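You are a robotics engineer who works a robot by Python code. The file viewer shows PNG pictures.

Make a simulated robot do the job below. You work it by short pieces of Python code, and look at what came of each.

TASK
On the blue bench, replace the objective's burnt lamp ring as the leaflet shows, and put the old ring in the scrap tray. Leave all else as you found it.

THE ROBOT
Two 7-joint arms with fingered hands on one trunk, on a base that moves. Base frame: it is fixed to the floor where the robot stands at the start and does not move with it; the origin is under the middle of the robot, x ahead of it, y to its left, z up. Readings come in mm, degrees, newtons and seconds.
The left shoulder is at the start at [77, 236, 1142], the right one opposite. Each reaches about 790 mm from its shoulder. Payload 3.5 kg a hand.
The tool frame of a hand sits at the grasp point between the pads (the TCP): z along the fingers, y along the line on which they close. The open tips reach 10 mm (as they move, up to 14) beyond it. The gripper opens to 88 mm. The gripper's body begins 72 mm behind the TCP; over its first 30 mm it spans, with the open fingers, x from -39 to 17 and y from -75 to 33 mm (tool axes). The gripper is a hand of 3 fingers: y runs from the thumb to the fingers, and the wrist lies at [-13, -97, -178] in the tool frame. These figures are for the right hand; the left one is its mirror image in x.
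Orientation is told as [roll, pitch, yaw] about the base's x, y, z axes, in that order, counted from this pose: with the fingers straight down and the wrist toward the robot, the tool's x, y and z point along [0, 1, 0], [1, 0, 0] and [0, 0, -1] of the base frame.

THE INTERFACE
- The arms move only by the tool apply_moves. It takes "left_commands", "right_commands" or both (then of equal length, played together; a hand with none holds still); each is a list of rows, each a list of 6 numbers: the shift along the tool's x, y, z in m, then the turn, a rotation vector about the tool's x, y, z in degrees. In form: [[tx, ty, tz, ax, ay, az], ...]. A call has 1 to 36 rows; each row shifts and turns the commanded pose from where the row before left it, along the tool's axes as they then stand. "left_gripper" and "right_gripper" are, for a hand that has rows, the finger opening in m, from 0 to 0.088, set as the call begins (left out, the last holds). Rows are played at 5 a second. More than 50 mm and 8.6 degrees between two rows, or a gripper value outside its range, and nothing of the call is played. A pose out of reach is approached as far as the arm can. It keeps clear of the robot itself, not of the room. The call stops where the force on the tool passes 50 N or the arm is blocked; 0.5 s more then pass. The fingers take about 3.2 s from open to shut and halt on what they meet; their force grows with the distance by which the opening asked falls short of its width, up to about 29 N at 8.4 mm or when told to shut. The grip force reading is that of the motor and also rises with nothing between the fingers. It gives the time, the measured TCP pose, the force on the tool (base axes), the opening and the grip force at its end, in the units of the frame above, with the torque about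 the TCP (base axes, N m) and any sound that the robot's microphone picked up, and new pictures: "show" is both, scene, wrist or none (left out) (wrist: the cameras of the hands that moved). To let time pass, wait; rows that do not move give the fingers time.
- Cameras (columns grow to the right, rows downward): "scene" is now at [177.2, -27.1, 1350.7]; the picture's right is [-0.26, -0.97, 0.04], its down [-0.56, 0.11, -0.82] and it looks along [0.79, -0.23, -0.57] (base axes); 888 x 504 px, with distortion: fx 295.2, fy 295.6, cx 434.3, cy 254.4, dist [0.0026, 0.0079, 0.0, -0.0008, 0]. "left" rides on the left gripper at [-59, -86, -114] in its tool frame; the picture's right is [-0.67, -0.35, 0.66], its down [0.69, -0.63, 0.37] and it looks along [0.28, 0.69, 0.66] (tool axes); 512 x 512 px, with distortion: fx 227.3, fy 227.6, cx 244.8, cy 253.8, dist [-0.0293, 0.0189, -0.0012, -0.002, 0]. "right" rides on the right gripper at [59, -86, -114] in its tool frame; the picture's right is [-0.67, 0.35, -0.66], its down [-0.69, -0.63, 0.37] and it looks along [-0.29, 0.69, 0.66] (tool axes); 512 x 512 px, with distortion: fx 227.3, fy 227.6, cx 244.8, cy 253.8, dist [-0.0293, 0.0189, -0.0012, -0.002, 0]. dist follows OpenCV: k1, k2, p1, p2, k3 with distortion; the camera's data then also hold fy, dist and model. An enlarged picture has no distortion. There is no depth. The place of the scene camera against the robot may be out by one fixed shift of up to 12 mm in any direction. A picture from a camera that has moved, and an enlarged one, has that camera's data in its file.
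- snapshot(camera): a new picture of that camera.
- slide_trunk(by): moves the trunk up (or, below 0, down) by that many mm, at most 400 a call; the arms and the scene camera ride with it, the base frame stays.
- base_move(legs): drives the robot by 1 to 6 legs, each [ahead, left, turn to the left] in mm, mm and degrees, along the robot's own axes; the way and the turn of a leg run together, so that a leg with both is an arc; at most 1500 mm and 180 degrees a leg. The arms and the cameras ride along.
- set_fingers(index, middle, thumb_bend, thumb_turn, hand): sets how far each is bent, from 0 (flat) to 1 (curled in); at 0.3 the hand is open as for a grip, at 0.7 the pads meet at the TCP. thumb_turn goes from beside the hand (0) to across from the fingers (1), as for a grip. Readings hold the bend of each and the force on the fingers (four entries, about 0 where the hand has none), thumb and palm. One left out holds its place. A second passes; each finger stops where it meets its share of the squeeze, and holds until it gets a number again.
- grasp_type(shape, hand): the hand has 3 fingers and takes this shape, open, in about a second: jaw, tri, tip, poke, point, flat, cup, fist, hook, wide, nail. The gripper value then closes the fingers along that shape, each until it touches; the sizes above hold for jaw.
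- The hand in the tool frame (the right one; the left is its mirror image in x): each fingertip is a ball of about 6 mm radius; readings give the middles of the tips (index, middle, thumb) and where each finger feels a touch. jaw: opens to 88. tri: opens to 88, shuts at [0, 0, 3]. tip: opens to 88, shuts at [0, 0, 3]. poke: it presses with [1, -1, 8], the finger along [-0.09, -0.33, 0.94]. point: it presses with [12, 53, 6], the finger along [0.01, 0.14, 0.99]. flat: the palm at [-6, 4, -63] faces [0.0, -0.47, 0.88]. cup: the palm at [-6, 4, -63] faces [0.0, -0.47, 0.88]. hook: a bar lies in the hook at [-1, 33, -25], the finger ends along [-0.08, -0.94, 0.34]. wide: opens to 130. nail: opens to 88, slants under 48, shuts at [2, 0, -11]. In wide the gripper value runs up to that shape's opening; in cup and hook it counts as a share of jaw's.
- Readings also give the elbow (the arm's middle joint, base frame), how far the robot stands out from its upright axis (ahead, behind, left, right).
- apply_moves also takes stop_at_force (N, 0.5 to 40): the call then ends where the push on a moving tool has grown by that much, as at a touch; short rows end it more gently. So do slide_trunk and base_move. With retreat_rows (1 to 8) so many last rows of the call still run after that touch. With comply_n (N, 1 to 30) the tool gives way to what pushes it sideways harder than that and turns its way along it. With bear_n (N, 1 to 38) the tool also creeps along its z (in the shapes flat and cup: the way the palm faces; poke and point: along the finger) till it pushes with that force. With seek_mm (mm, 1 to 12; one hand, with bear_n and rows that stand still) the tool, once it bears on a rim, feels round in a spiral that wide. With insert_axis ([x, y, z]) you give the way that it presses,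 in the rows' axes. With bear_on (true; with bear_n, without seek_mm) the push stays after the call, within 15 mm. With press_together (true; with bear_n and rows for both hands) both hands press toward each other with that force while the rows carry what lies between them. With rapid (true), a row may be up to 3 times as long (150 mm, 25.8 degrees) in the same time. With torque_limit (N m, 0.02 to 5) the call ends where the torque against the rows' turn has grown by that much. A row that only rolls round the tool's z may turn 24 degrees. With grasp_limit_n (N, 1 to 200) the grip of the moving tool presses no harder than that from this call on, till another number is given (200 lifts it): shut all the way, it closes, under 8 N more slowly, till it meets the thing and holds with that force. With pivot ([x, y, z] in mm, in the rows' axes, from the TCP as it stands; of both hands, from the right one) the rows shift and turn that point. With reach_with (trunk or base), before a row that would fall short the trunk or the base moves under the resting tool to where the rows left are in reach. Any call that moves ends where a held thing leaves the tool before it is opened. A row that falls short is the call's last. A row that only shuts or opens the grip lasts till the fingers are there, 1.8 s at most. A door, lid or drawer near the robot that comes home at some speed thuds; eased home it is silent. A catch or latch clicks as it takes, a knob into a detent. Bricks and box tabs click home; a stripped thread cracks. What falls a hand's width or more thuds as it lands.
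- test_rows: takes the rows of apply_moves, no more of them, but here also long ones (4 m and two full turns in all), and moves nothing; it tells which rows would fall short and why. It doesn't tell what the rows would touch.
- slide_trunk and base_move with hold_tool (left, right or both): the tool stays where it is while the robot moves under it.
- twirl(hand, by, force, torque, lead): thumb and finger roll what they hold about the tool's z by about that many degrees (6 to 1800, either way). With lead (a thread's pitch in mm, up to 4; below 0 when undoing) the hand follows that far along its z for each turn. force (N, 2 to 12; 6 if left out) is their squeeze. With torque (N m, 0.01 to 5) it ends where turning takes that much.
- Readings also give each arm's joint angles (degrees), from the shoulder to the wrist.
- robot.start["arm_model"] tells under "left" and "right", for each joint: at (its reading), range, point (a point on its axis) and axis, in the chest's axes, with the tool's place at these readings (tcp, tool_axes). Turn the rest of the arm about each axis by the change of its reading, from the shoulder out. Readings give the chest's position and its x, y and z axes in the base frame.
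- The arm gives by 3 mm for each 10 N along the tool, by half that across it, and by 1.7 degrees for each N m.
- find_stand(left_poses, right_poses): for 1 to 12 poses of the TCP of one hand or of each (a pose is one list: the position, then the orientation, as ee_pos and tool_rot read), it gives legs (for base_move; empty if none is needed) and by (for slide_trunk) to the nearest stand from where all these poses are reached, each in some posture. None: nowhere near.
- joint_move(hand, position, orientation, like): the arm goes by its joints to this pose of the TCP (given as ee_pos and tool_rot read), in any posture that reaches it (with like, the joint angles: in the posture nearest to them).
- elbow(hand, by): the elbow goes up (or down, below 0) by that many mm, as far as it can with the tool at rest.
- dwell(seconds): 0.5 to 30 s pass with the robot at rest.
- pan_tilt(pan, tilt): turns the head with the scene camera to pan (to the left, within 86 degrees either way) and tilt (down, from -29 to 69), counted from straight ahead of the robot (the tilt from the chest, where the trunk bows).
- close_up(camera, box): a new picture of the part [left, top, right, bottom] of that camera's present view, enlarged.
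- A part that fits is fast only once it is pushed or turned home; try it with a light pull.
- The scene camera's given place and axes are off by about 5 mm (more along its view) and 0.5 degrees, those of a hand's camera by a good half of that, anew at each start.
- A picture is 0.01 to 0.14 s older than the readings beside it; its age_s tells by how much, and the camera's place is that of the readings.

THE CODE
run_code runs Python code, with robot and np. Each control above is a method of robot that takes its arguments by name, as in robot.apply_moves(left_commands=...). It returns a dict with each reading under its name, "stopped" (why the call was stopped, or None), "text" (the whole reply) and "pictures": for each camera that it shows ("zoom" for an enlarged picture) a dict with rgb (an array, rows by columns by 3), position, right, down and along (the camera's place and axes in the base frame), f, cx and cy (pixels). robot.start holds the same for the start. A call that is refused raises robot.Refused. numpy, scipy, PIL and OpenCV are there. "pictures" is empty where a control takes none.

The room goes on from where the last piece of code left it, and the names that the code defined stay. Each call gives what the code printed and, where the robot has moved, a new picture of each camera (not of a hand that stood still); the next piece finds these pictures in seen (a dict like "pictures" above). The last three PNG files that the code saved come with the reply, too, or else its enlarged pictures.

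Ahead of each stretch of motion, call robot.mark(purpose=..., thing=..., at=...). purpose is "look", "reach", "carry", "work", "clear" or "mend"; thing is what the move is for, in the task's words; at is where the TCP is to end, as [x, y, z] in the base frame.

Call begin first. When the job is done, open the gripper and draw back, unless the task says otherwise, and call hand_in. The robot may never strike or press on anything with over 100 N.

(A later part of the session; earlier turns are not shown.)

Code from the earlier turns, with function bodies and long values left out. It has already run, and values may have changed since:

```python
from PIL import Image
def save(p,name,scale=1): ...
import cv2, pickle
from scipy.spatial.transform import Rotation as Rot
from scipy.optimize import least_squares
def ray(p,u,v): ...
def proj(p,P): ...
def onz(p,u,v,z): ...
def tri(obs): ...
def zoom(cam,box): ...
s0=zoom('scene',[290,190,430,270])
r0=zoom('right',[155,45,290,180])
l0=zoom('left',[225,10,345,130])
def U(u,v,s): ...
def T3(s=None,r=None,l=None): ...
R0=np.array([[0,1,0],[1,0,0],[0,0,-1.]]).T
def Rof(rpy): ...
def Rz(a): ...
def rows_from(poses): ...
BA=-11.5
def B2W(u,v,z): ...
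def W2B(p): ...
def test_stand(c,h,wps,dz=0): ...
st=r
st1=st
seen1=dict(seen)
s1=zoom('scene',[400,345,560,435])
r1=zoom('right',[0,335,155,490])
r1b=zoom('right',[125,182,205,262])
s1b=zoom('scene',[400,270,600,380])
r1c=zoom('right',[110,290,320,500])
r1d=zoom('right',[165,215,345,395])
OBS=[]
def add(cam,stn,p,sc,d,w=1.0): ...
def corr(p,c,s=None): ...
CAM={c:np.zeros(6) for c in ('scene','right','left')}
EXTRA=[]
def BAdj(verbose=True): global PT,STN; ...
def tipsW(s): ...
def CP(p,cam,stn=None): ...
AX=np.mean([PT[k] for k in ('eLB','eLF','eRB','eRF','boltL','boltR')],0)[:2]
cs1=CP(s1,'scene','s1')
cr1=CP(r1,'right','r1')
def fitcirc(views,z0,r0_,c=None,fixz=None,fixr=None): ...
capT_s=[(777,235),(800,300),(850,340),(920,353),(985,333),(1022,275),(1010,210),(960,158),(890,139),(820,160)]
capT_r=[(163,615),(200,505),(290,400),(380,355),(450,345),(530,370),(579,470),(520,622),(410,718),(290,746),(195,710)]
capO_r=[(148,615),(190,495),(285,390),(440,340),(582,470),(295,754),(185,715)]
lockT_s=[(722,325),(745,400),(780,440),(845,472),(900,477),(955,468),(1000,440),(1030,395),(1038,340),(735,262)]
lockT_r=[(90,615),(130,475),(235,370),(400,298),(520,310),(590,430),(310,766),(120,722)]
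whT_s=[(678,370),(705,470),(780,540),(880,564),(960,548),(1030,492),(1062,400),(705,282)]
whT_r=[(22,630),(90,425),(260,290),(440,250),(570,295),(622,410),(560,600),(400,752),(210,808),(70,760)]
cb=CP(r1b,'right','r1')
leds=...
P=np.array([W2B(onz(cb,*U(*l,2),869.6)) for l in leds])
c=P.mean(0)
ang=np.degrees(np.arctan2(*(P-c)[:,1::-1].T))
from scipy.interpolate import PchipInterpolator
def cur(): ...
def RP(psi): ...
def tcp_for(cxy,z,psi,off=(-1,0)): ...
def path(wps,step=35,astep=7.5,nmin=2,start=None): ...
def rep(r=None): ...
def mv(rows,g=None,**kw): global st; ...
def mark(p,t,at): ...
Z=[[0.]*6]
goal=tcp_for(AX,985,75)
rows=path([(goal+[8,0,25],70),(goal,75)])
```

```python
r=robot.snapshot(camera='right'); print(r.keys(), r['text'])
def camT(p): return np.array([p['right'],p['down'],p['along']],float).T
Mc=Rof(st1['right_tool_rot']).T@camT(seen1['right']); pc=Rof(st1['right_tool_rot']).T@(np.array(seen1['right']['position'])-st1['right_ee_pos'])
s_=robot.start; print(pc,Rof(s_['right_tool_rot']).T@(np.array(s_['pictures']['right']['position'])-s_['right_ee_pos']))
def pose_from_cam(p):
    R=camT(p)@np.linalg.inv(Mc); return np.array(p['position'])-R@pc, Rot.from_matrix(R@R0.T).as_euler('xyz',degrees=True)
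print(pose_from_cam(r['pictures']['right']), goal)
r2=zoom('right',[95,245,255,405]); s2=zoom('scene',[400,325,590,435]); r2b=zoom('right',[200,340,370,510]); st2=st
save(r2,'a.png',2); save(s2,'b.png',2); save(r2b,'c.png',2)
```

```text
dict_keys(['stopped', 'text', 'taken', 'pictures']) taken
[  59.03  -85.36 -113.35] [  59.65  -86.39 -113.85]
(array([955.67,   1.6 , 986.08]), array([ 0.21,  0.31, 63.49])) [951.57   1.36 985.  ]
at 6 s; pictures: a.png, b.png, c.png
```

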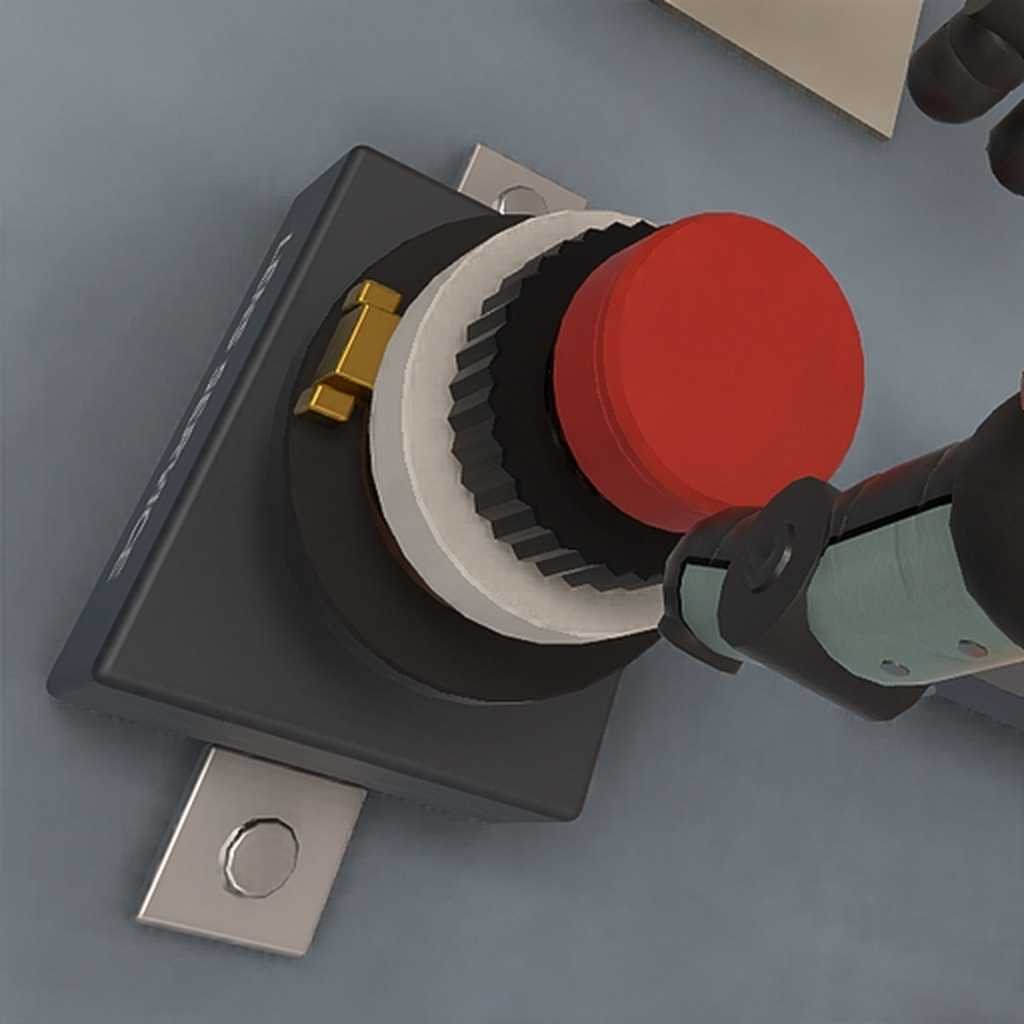

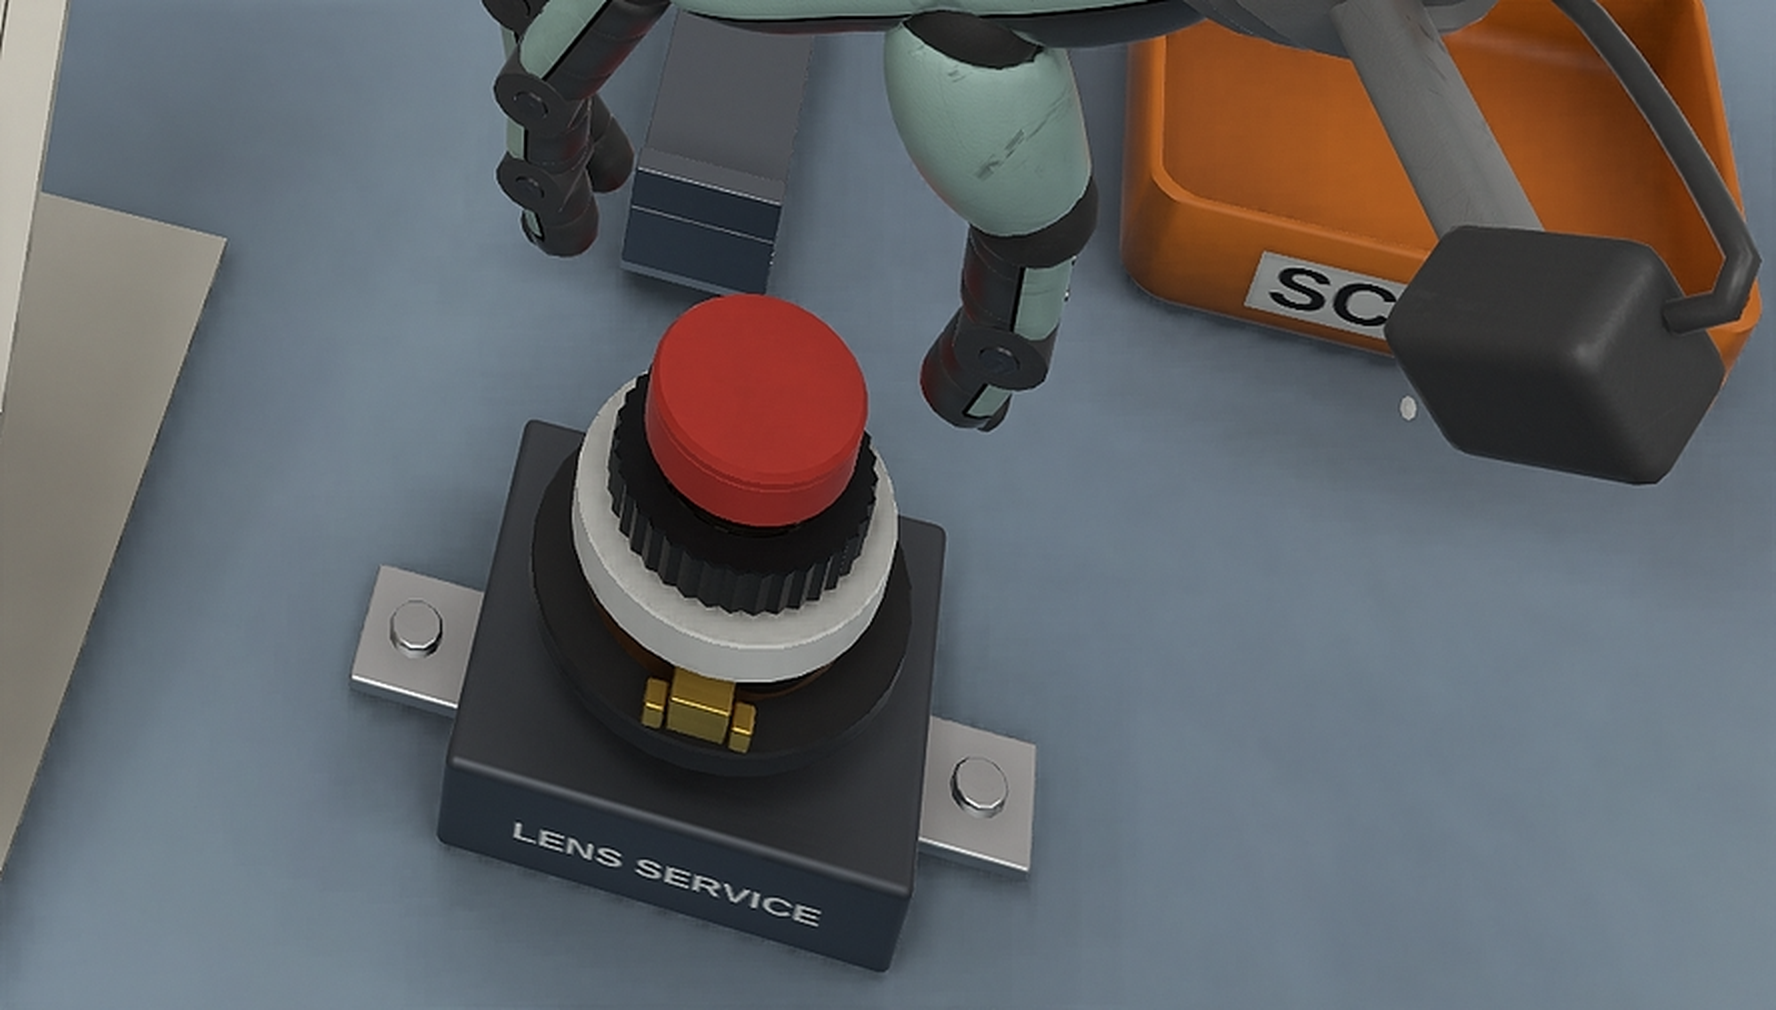

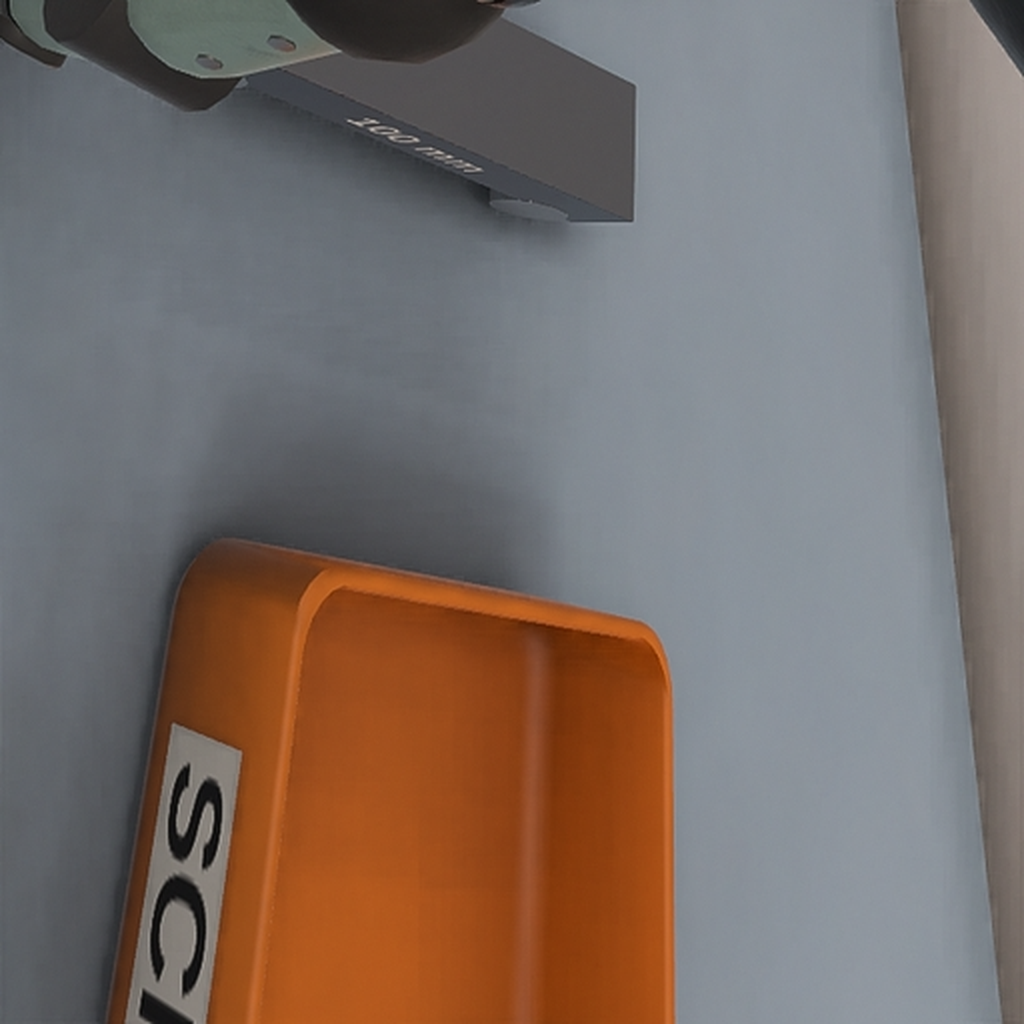

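```python
add('right','r2',r2,2,dict(boltR=(265,857),eRF=(138,915),eRB=(304,954),eLF=(479,144),leaffoot=(891,138)))
add('right','r2',r2b,2,dict(labelTL=(241,751),labelBL=(172,723),sineBR=(636,86)))
add('scene','s2',s2,2,dict(boltR=(980,783),boltL=(416,625),eLF=(351,677),eLB=(381,566),eRF=(1029,870),eRB=(1037,745),leaffoot=(227,239),labelTL=(1264,251),labelBL=(1245,305),sineFL=(637,167),sineFR=(781,203)))
BAdj()
AX=np.mean([PT[k] for k in ('eLB','eLF','eRB','eRF','boltL','boltR')],0)[:2]; print(AX,PT['eRF'],PT['boltR'],PT['led0'])
def circ(c,z,r,n=72):
    a=np.linspace(0,2*np.pi,n); return np.c_[c[0]+r*np.cos(a),c[1]+r*np.sin(a),np.full(n,z)]
def overlay(p,name,curves=(),balls=(),sc=2,gamma=1.0):
    im=cv2.resize(np.asarray(p['rgb']).astype(np.uint8),None,fx=sc,fy=sc,interpolation=cv2.INTER_CUBIC)
    if gamma!=1: im=(255*(im/255.)**gamma).astype(np.uint8)
    for c in curves:
        q=(proj(p,c)+.5)*sc-.5; cv2.polylines(im,[np.round(q*16).astype(np.int32)],False,(0,255,255),1,cv2.LINE_AA,4)
    for b in balls:
        d=b-p['position']; d/=np.linalg.norm(d); e1=np.cross(d,[0,0,1]); e1/=np.linalg.norm(e1); e2=np.cross(d,e1)
        a=np.linspace(0,2*np.pi,40); q=(proj(p,b+6*(np.outer(np.cos(a),e1)+np.outer(np.sin(a),e2)))+.5)*sc-.5
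        cv2.polylines(im,[np.round(q*16).astype(np.int32)],False,(255,255,0),1,cv2.LINE_AA,4)
    Image.fromarray(im).save(name)
cs1=CP(s1,'scene','s1'); cr1=CP(r1,'right','r1'); cr2=CP(r2,'right','r2')
capT_r2=[(620,350),(640,270),(690,220),(750,216),(820,265),(860,350),(850,440),(720,500),(650,440)]
print('cap top',fitcirc([(cs1,2,capT_s),(cr1,2,capT_r),(cr2,2,capT_r2)],960,17))
whT_r2=[(403,420),(420,330),(480,248),(570,211),(430,530),(500,608),(590,637)]
print('white top',fitcirc([(cs1,2,whT_s),(cr1,2,whT_r),(cr2,2,whT_r2)],930,27))
dz=PT['eRF'][2]-862.0
stack=[circ(AX,z+dz,r_) for z,r_ in [(960.5,16.8),(947.3,17.5),(940.6,22),(929,22),(929,27),(918.4,27),(908,33)]]
overlay(cr2,'a.png',stack,tipsW(st2)); overlay(CP(s2,'scene','s2'),'b.png',stack,tipsW(st2))
```

```text
cost 389.52869114717953 odo [-0.15 -0.51 -0.1 ]
scene [ 0.2  -2.53 12.25  0.2  -0.14  0.04]
right [ 1.27  2.21  2.17 -0.15 -0.35 -0.05]
left [-2.23  1.6   0.35 -0.08 -0.05  0.06]
l0 [-0.    0.05  0.01  0.    0.    0.  ] max 2.7
r0 [ 0.07 -0.07 -0.02 -0.02 -0.01  0.  ] max 2.0
r1 [-0.08 -0.02 -0.11 -0.    0.02 -0.  ] max 1.8
r2 [-0.    0.01  0.12 -0.    0.02  0.  ] max 125.2
s0 [-0.06  0.02 -0.09  0.01  0.03  0.  ] max 2.0
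s1 [ 0.08  0.01  0.03  0.   -0.03  0.02] max 2.5
s2 [-0.   -0.01  0.06 -0.   -0.01 -0.02] max 1.2
[952.77   1.09] [929.31 -57.05 860.69] [942.54 -49.82 864.23] [1190.32  118.03  868.51]
cap top (array([953.01,   1.03]), np.float64(960.27), np.float64(16.74), 1.31)
white top (array([952.88,   1.33]), np.float64(928.15), np.float64(27.12), 1.19)
at 6 s; pictures: a.png, b.png
```

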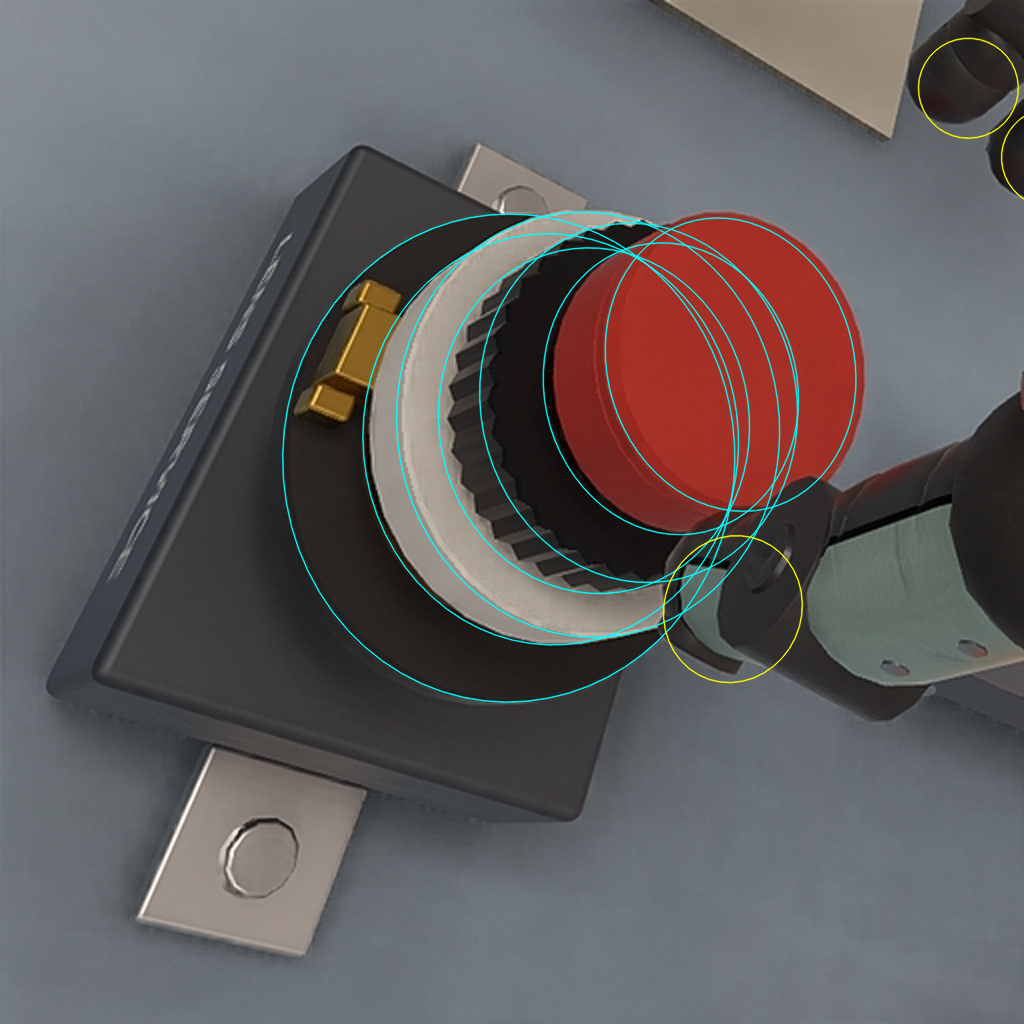

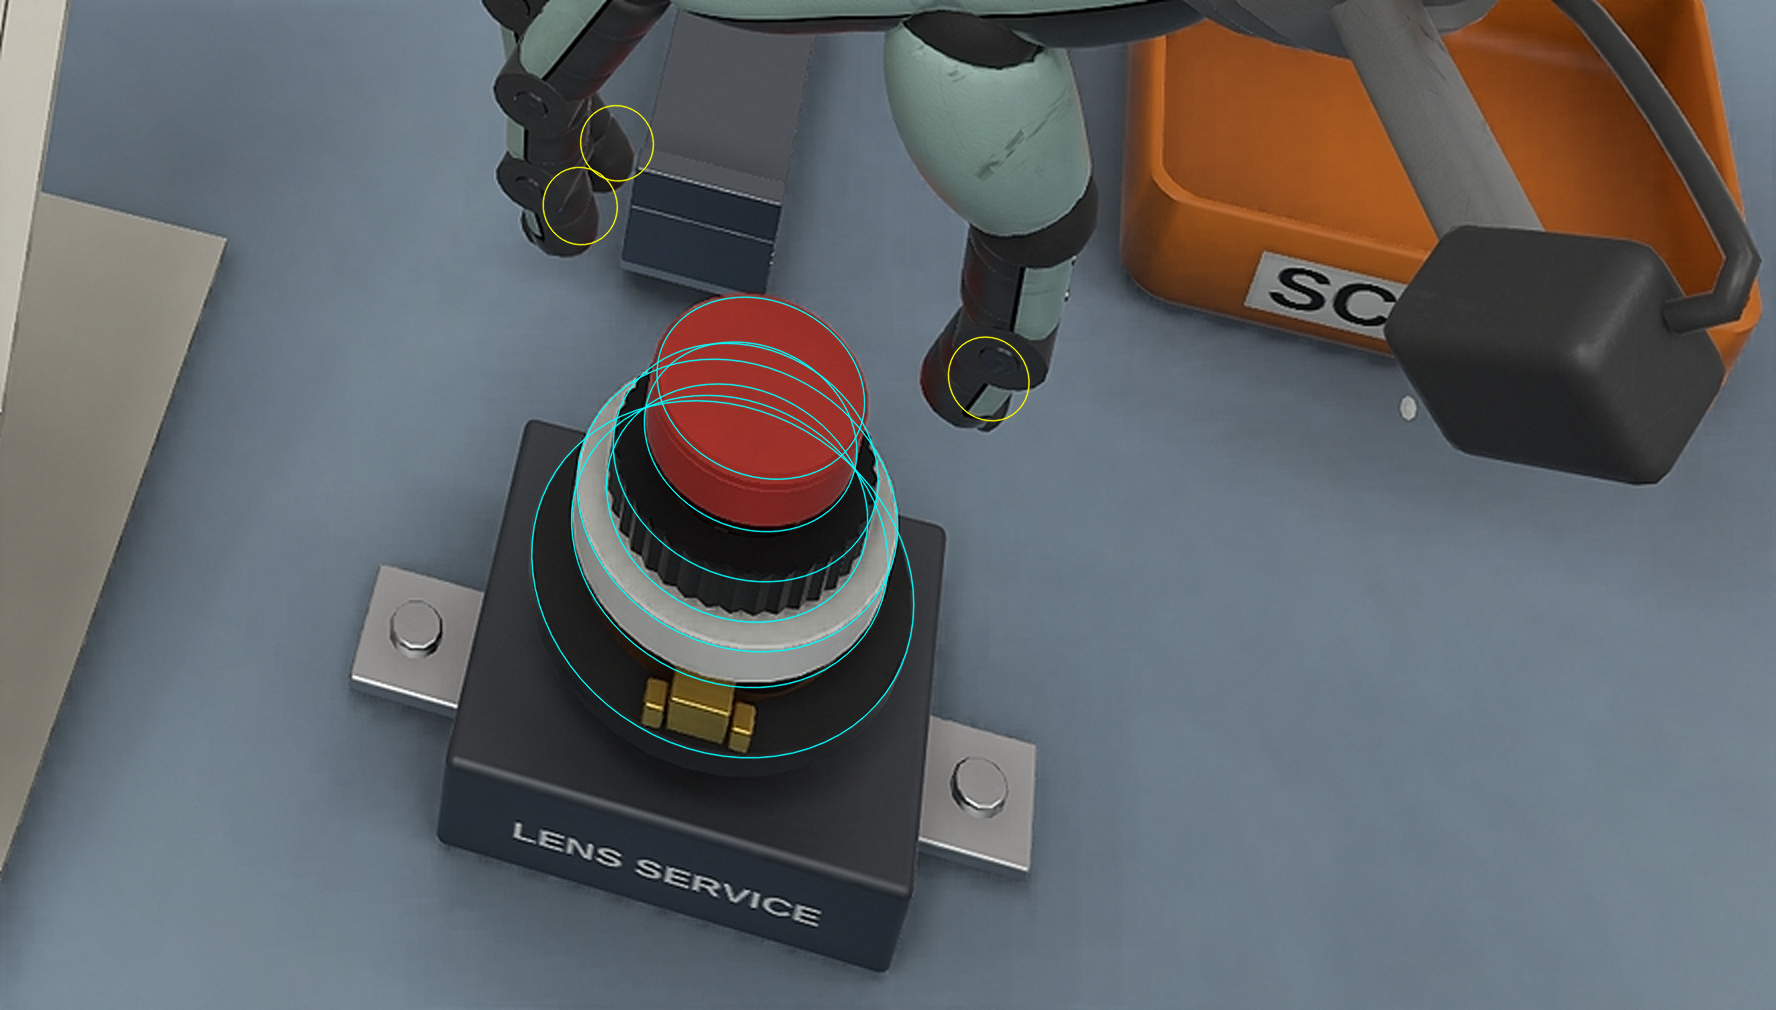

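```python
OBS[:]=[o for o in OBS if not(o[1]=='r2' and o[3]=='sineBR')]
def tipcon(cam,stn,p,sc,uv,X,sig=0.7):
    pp={a:b for a,b in p.items() if a!='rgb'}
    def e(C,Sx,P):
        o,d=ray(corr(pp,C[cam],Sx[stn]),*U(*uv,sc)); return np.cross(X-o,d)/sig
    EXTRA.append(e)
T2=tipsW(st2);T1=tipsW(st1)
for uv,X in zip([(562,218),(597,155),(963,386)],T2): tipcon('scene','s2',s2,2,uv,X)
tipcon('scene','s1',s1b,2,(822,180),T1[2],1.0)
tipcon('right','r2',r2,2,(960,72),T2[0]); tipcon('right','r1',r1d,2,(495,160),T1[0]); tipcon('right','r1',r1d,2,(558,228),T1[1])
BAdj()
for e in EXTRA: print(e(CAM,STN,PT))
AX=np.mean([PT[k] for k in ('eLB','eLF','eRB','eRF','boltL','boltR')],0)[:2]; print(AX,PT['eRF'],PT['boltR'],PT['led0'])
cs1=CP(s1,'scene','s1'); cr1=CP(r1,'right','r1'); cr2=CP(r2,'right','r2')
print('cap top',fitcirc([(cs1,2,capT_s),(cr1,2,capT_r),(cr2,2,capT_r2)],960,17))
print('white top',fitcirc([(cs1,2,whT_s),(cr1,2,whT_r),(cr2,2,whT_r2)],930,27))
r2c=zoom('right',[180,220,330,370]); overlay(CP(r2c,'right','r2'),'a.png',[],T2,gamma=.7); overlay(CP(s2,'scene','s2'),'b.png',[],T2,gamma=.7)
```

```text
cost 43.93704341859484 odo [-3.56 -1.2  -0.  ]
scene [ 2.89 -4.4  11.9   0.17 -0.22 -0.09]
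right [ 1.81  3.02  0.15 -0.1  -0.14 -0.32]
left [-1.63  0.37 -1.44 -0.09  0.06 -0.12]
l0 [-0.    0.02  0.03 -0.    0.    0.  ] max 2.4
r0 [ 0.11 -0.05  0.02  0.02 -0.   -0.02] max 2.3
r1 [ 0.21 -0.04 -0.22 -0.   -0.03 -0.02] max 1.8
r2 [-0.23 -0.25  0.2  -0.04  0.01  0.05] max 1.6
s0 [-0.07  0.03 -0.07 -0.    0.03  0.01] max 2.1
s1 [ 0.1   0.06  0.02  0.   -0.02  0.01] max 1.3
s2 [-0.01 -0.07  0.05  0.01 -0.01 -0.02] max 1.1
[0.48 0.64 0.32]
[0.89 0.65 0.67]
[ 1.38 -0.61  1.14]
[-0.08  0.99 -0.35]
[ 1.16 -0.05  0.94]
[-0.35 -0.75 -0.41]
[-0.93  0.25 -1.24]
[952.98  -1.18] [929.77 -59.17 863.53] [942.91 -51.92 867.08] [1189.93  116.03  870.89]
cap top (array([952.87,  -1.  ]), np.float64(962.94), np.float64(16.69), 1.11)
white top (array([952.81,  -0.76]), np.float64(930.95), np.float64(27.01), 1.09)
at 6 s; pictures: a.png, b.png
```

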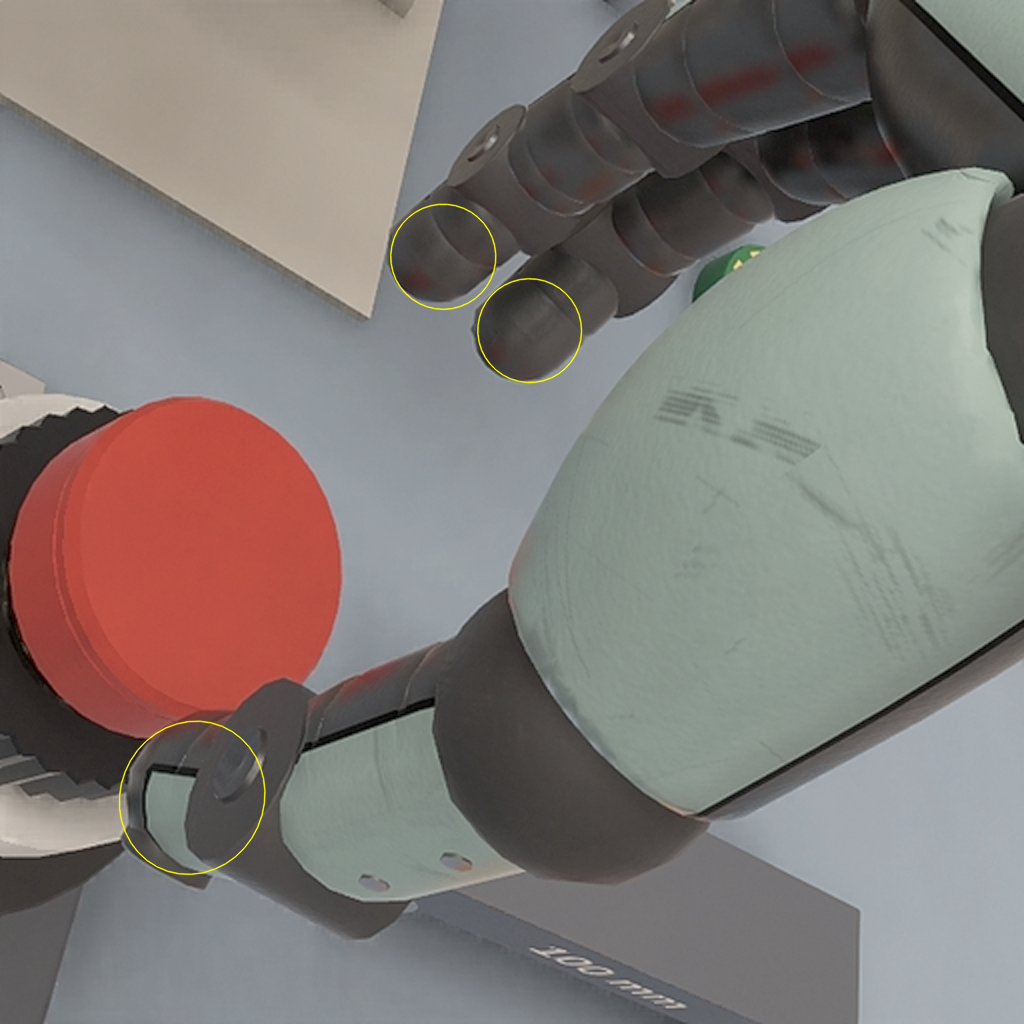

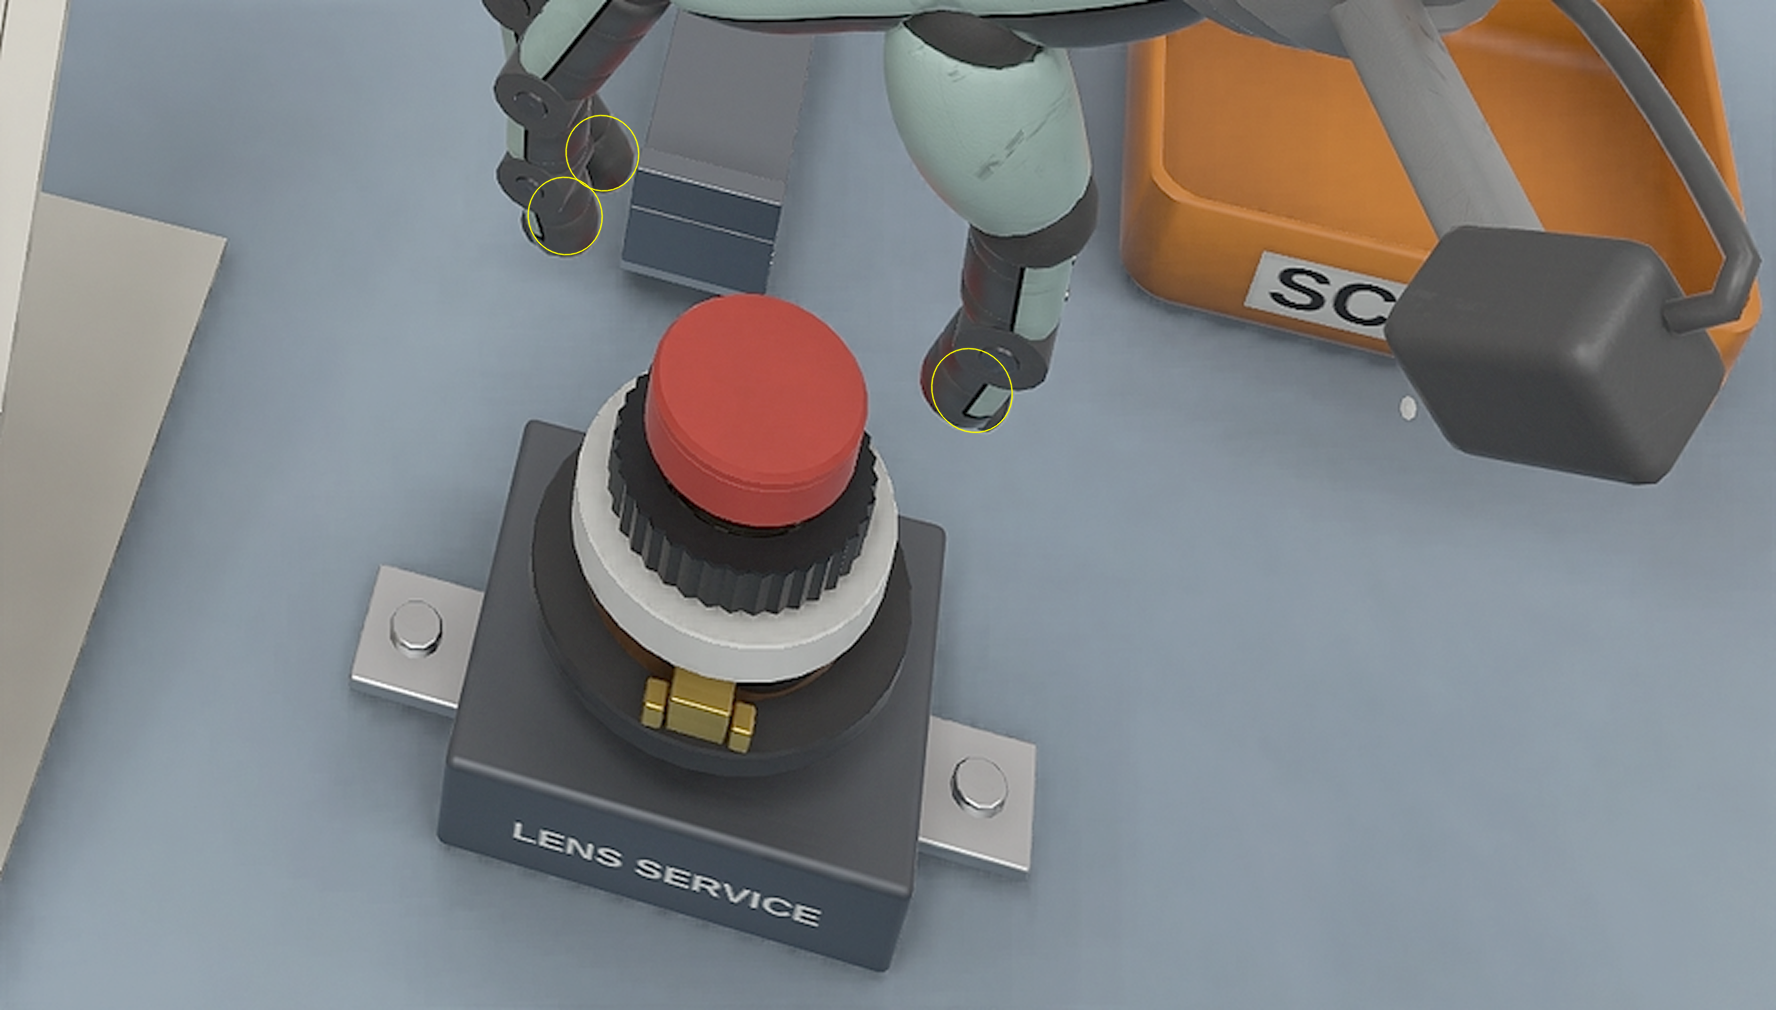

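```python
AX=np.array([952.9,-1.1]); ZB=860.0
goal=tcp_for(AX,959.0,75); print(goal)
mark('reach','red cap',goal)
mv(path([(goal,75)],step=14))
def look(c=None,half=55,curves=(),gamma=.75,tips=True,names=('a.png','b.png')):
    global zs,zr
    c=np.array(st['right_ee_pos']) if c is None else np.array(c)
    out=[]
    for cam,nm in zip(('scene','right'),names):
        f=robot.snapshot(camera=cam)['pictures'][cam]; p=CP(f,cam); u,v=proj(p,c)[0]
        h=half*p['f']/np.dot(c-p['position'],p['along']); H,W=f['rgb'].shape[:2]
        hx,hy=(max(h*1.3,74),max(h*1.3,74)*504/888) if cam=='scene' else (max(h,43),)*2
        u=np.clip(u,hx,W-hx); v=np.clip(v,hy,H-hy)
        z=CP(zoom(cam,[u-hx,v-hy,u+hx,v+hy]),cam); out.append(z)
        overlay(z,nm,curves,tipsW(st) if tips else [],gamma=gamma)
    zs,zr=out
look()
```

```text
[952.01  -0.65 959.  ]
t 7.0 stopped: None
 pos [950.1, 0.7, 957.4] rot [-0.2, 0.2, 63.6] F [0.9, 0.0, -0.1] T [-0.01, -0.02, -0.01]
 w 56.5 g 0.0 ff [0.1, 0.1, 0.0, 0.1, 0.0, 0.0] tips [[3.9, 33.6, 4.4], [-9.4, 33.5, 2.6], [0.8, -34.3, 2.8]]
 q [78.3, 86.7, -70.4, 133.7, 89.6, -53.6, 42.5] elbowB [ 911. -191. 1185.] chest [508.5, 41.9, 1136.5]
   right joints allow a turn about the tool's z of : [80.0, -100.0]
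at 7 s; pictures: scene, right, a.png, b.png
```

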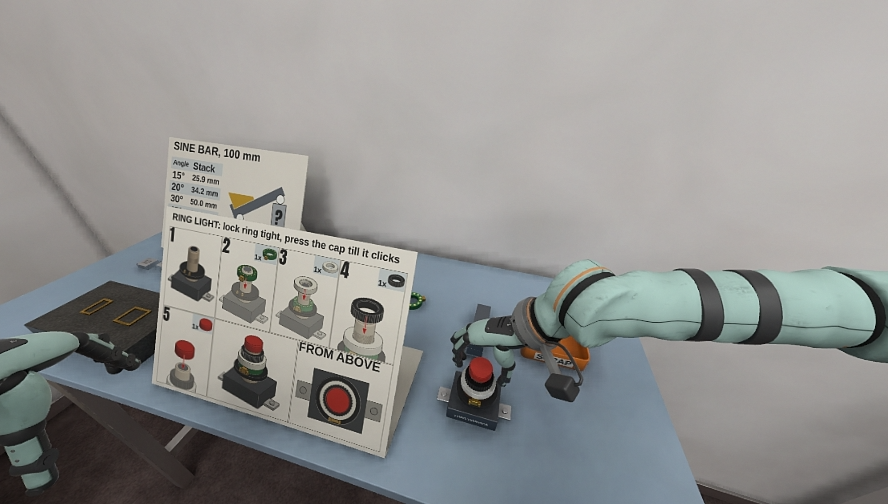

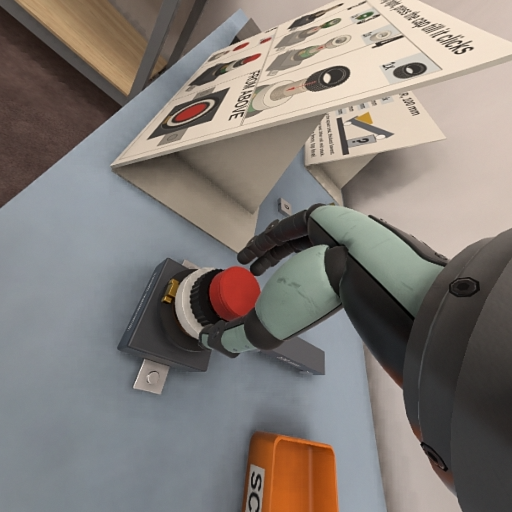

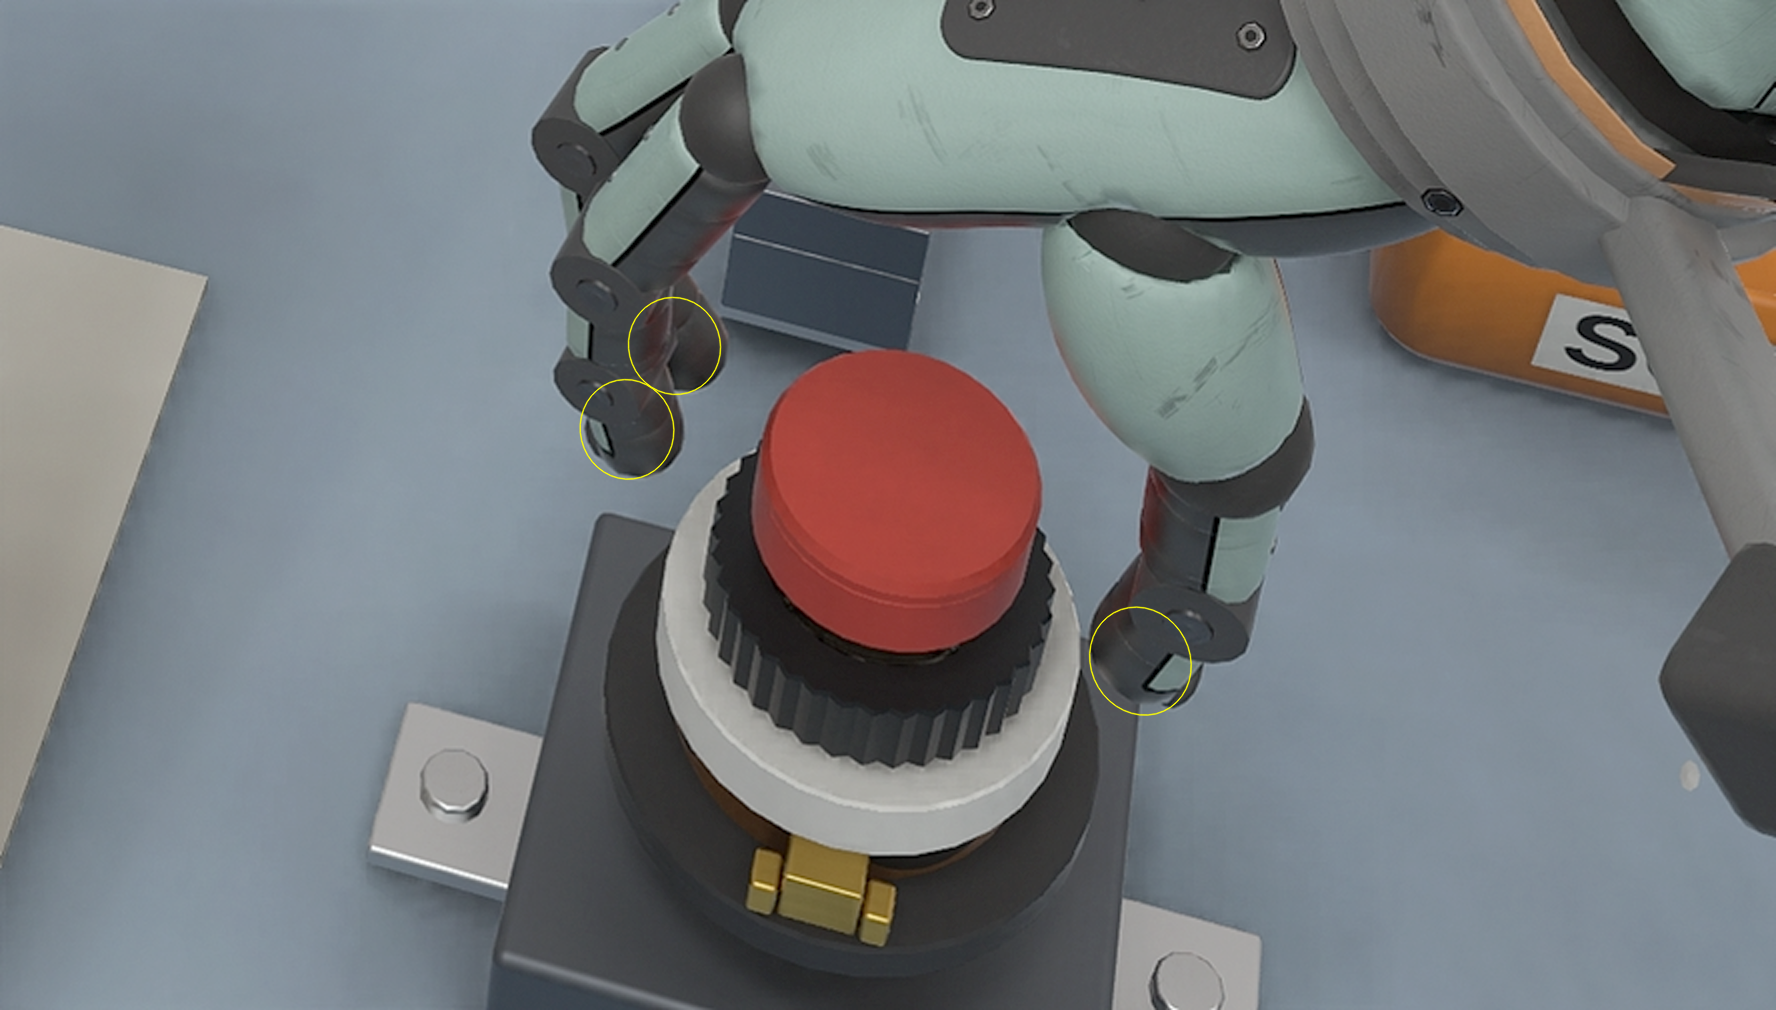

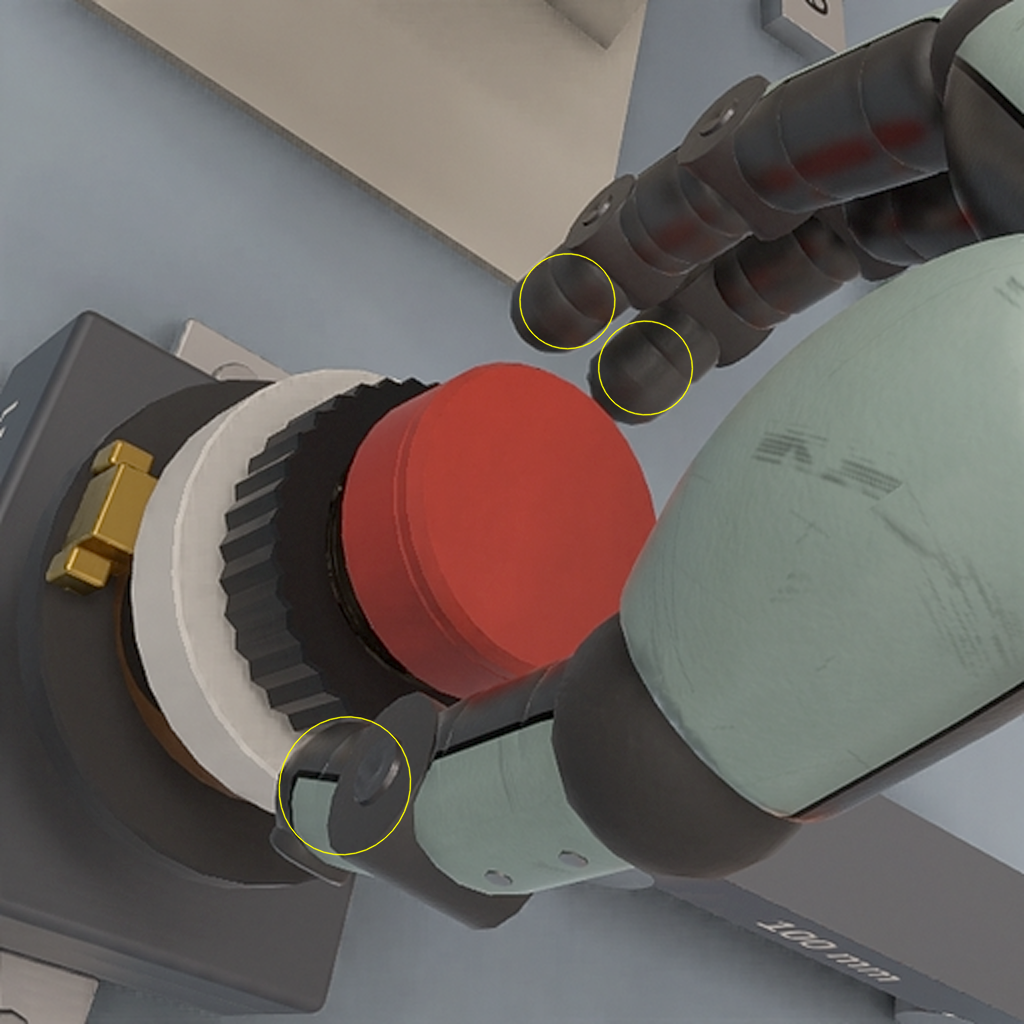

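```python
PCS=[Rof(s['right_tool_rot']).T@(np.array(p['position'])-s['right_ee_pos']) for s,p in [(robot.start,r0),(st1,r1),(st2,r2)]]
MCS=[Rof(s['right_tool_rot']).T@camT(p) for s,p in [(robot.start,r0),(st1,r1),(st2,r2)]]
_last=[None]
def est():
    global pc,Mc
    p=robot.snapshot(camera='right')['pictures']['right']
    if _last[0]!=st['clock']:
        _last[0]=st['clock']
        PCS.append(Rof(st['right_tool_rot']).T@(np.array(p['position'])-st['right_ee_pos'])); MCS.append(Rof(st['right_tool_rot']).T@camT(p))
    pc=np.mean(PCS,0); Mc=np.mean(MCS,0)
    return pose_from_cam(p)
print(est(),np.array(PCS))
def step_to(p,psi,n=1,start=None):
    p0,e0=start or est(); e1=np.array((0,0,psi+BA) if np.isscalar(psi) else psi,float)
    return rows_from([(p0+(np.array(p)-p0)*t,Rof(e0+(e1-e0)*t)) for t in np.linspace(0,1,n+1)])
mark('reach','red cap',goal)
mv(step_to(goal,75)+Z*6,g=0); print(est())
look()
```

```text
(array([949.92,   0.22, 956.28]), array([-0.15,  0.12, 63.63])) [[  59.65  -86.39 -113.85]
 [  59.03  -85.36 -113.35]
 [  59.39  -84.42 -112.65]
 [  59.11  -86.31 -111.71]]
t 8.8 stopped: None
 pos [952.1, -0.9, 958.6] rot [0.1, -0.3, 63.5] F [1.1, 2.1, 0.3] T [0.0, 0.01, 0.0]
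 w 25.6 g 20.2 ff [14.9, 7.3, 0.0, 0.0, 20.3, 0.0] tips [[4.8, 19.5, 4.0], [-10.1, 16.8, 2.8], [0.3, -19.9, 2.4]]
 q [78.2, 87.3, -70.1, 133.4, 90.4, -52.7, 41.2] elbowB [ 909. -193. 1190.] chest [508.9, 42.3, 1136.5]
   left_mean force : [0.0, -0.01, -0.1]
   right_mean force : [0.54, 0.67, -0.1]
   right_touch : [[4.9, 17.0, 2.6], [-7.9, 13.9, 3.3], [0.2, -16.8, 1.7]]
   right joints allow a turn about the tool's z of : [80.0, -100.0]
(array([952.91,  -1.55, 959.4 ]), array([ 0.17, -0.31, 63.6 ]))
at 9 s; pictures: scene, right, a.png, b.png
```

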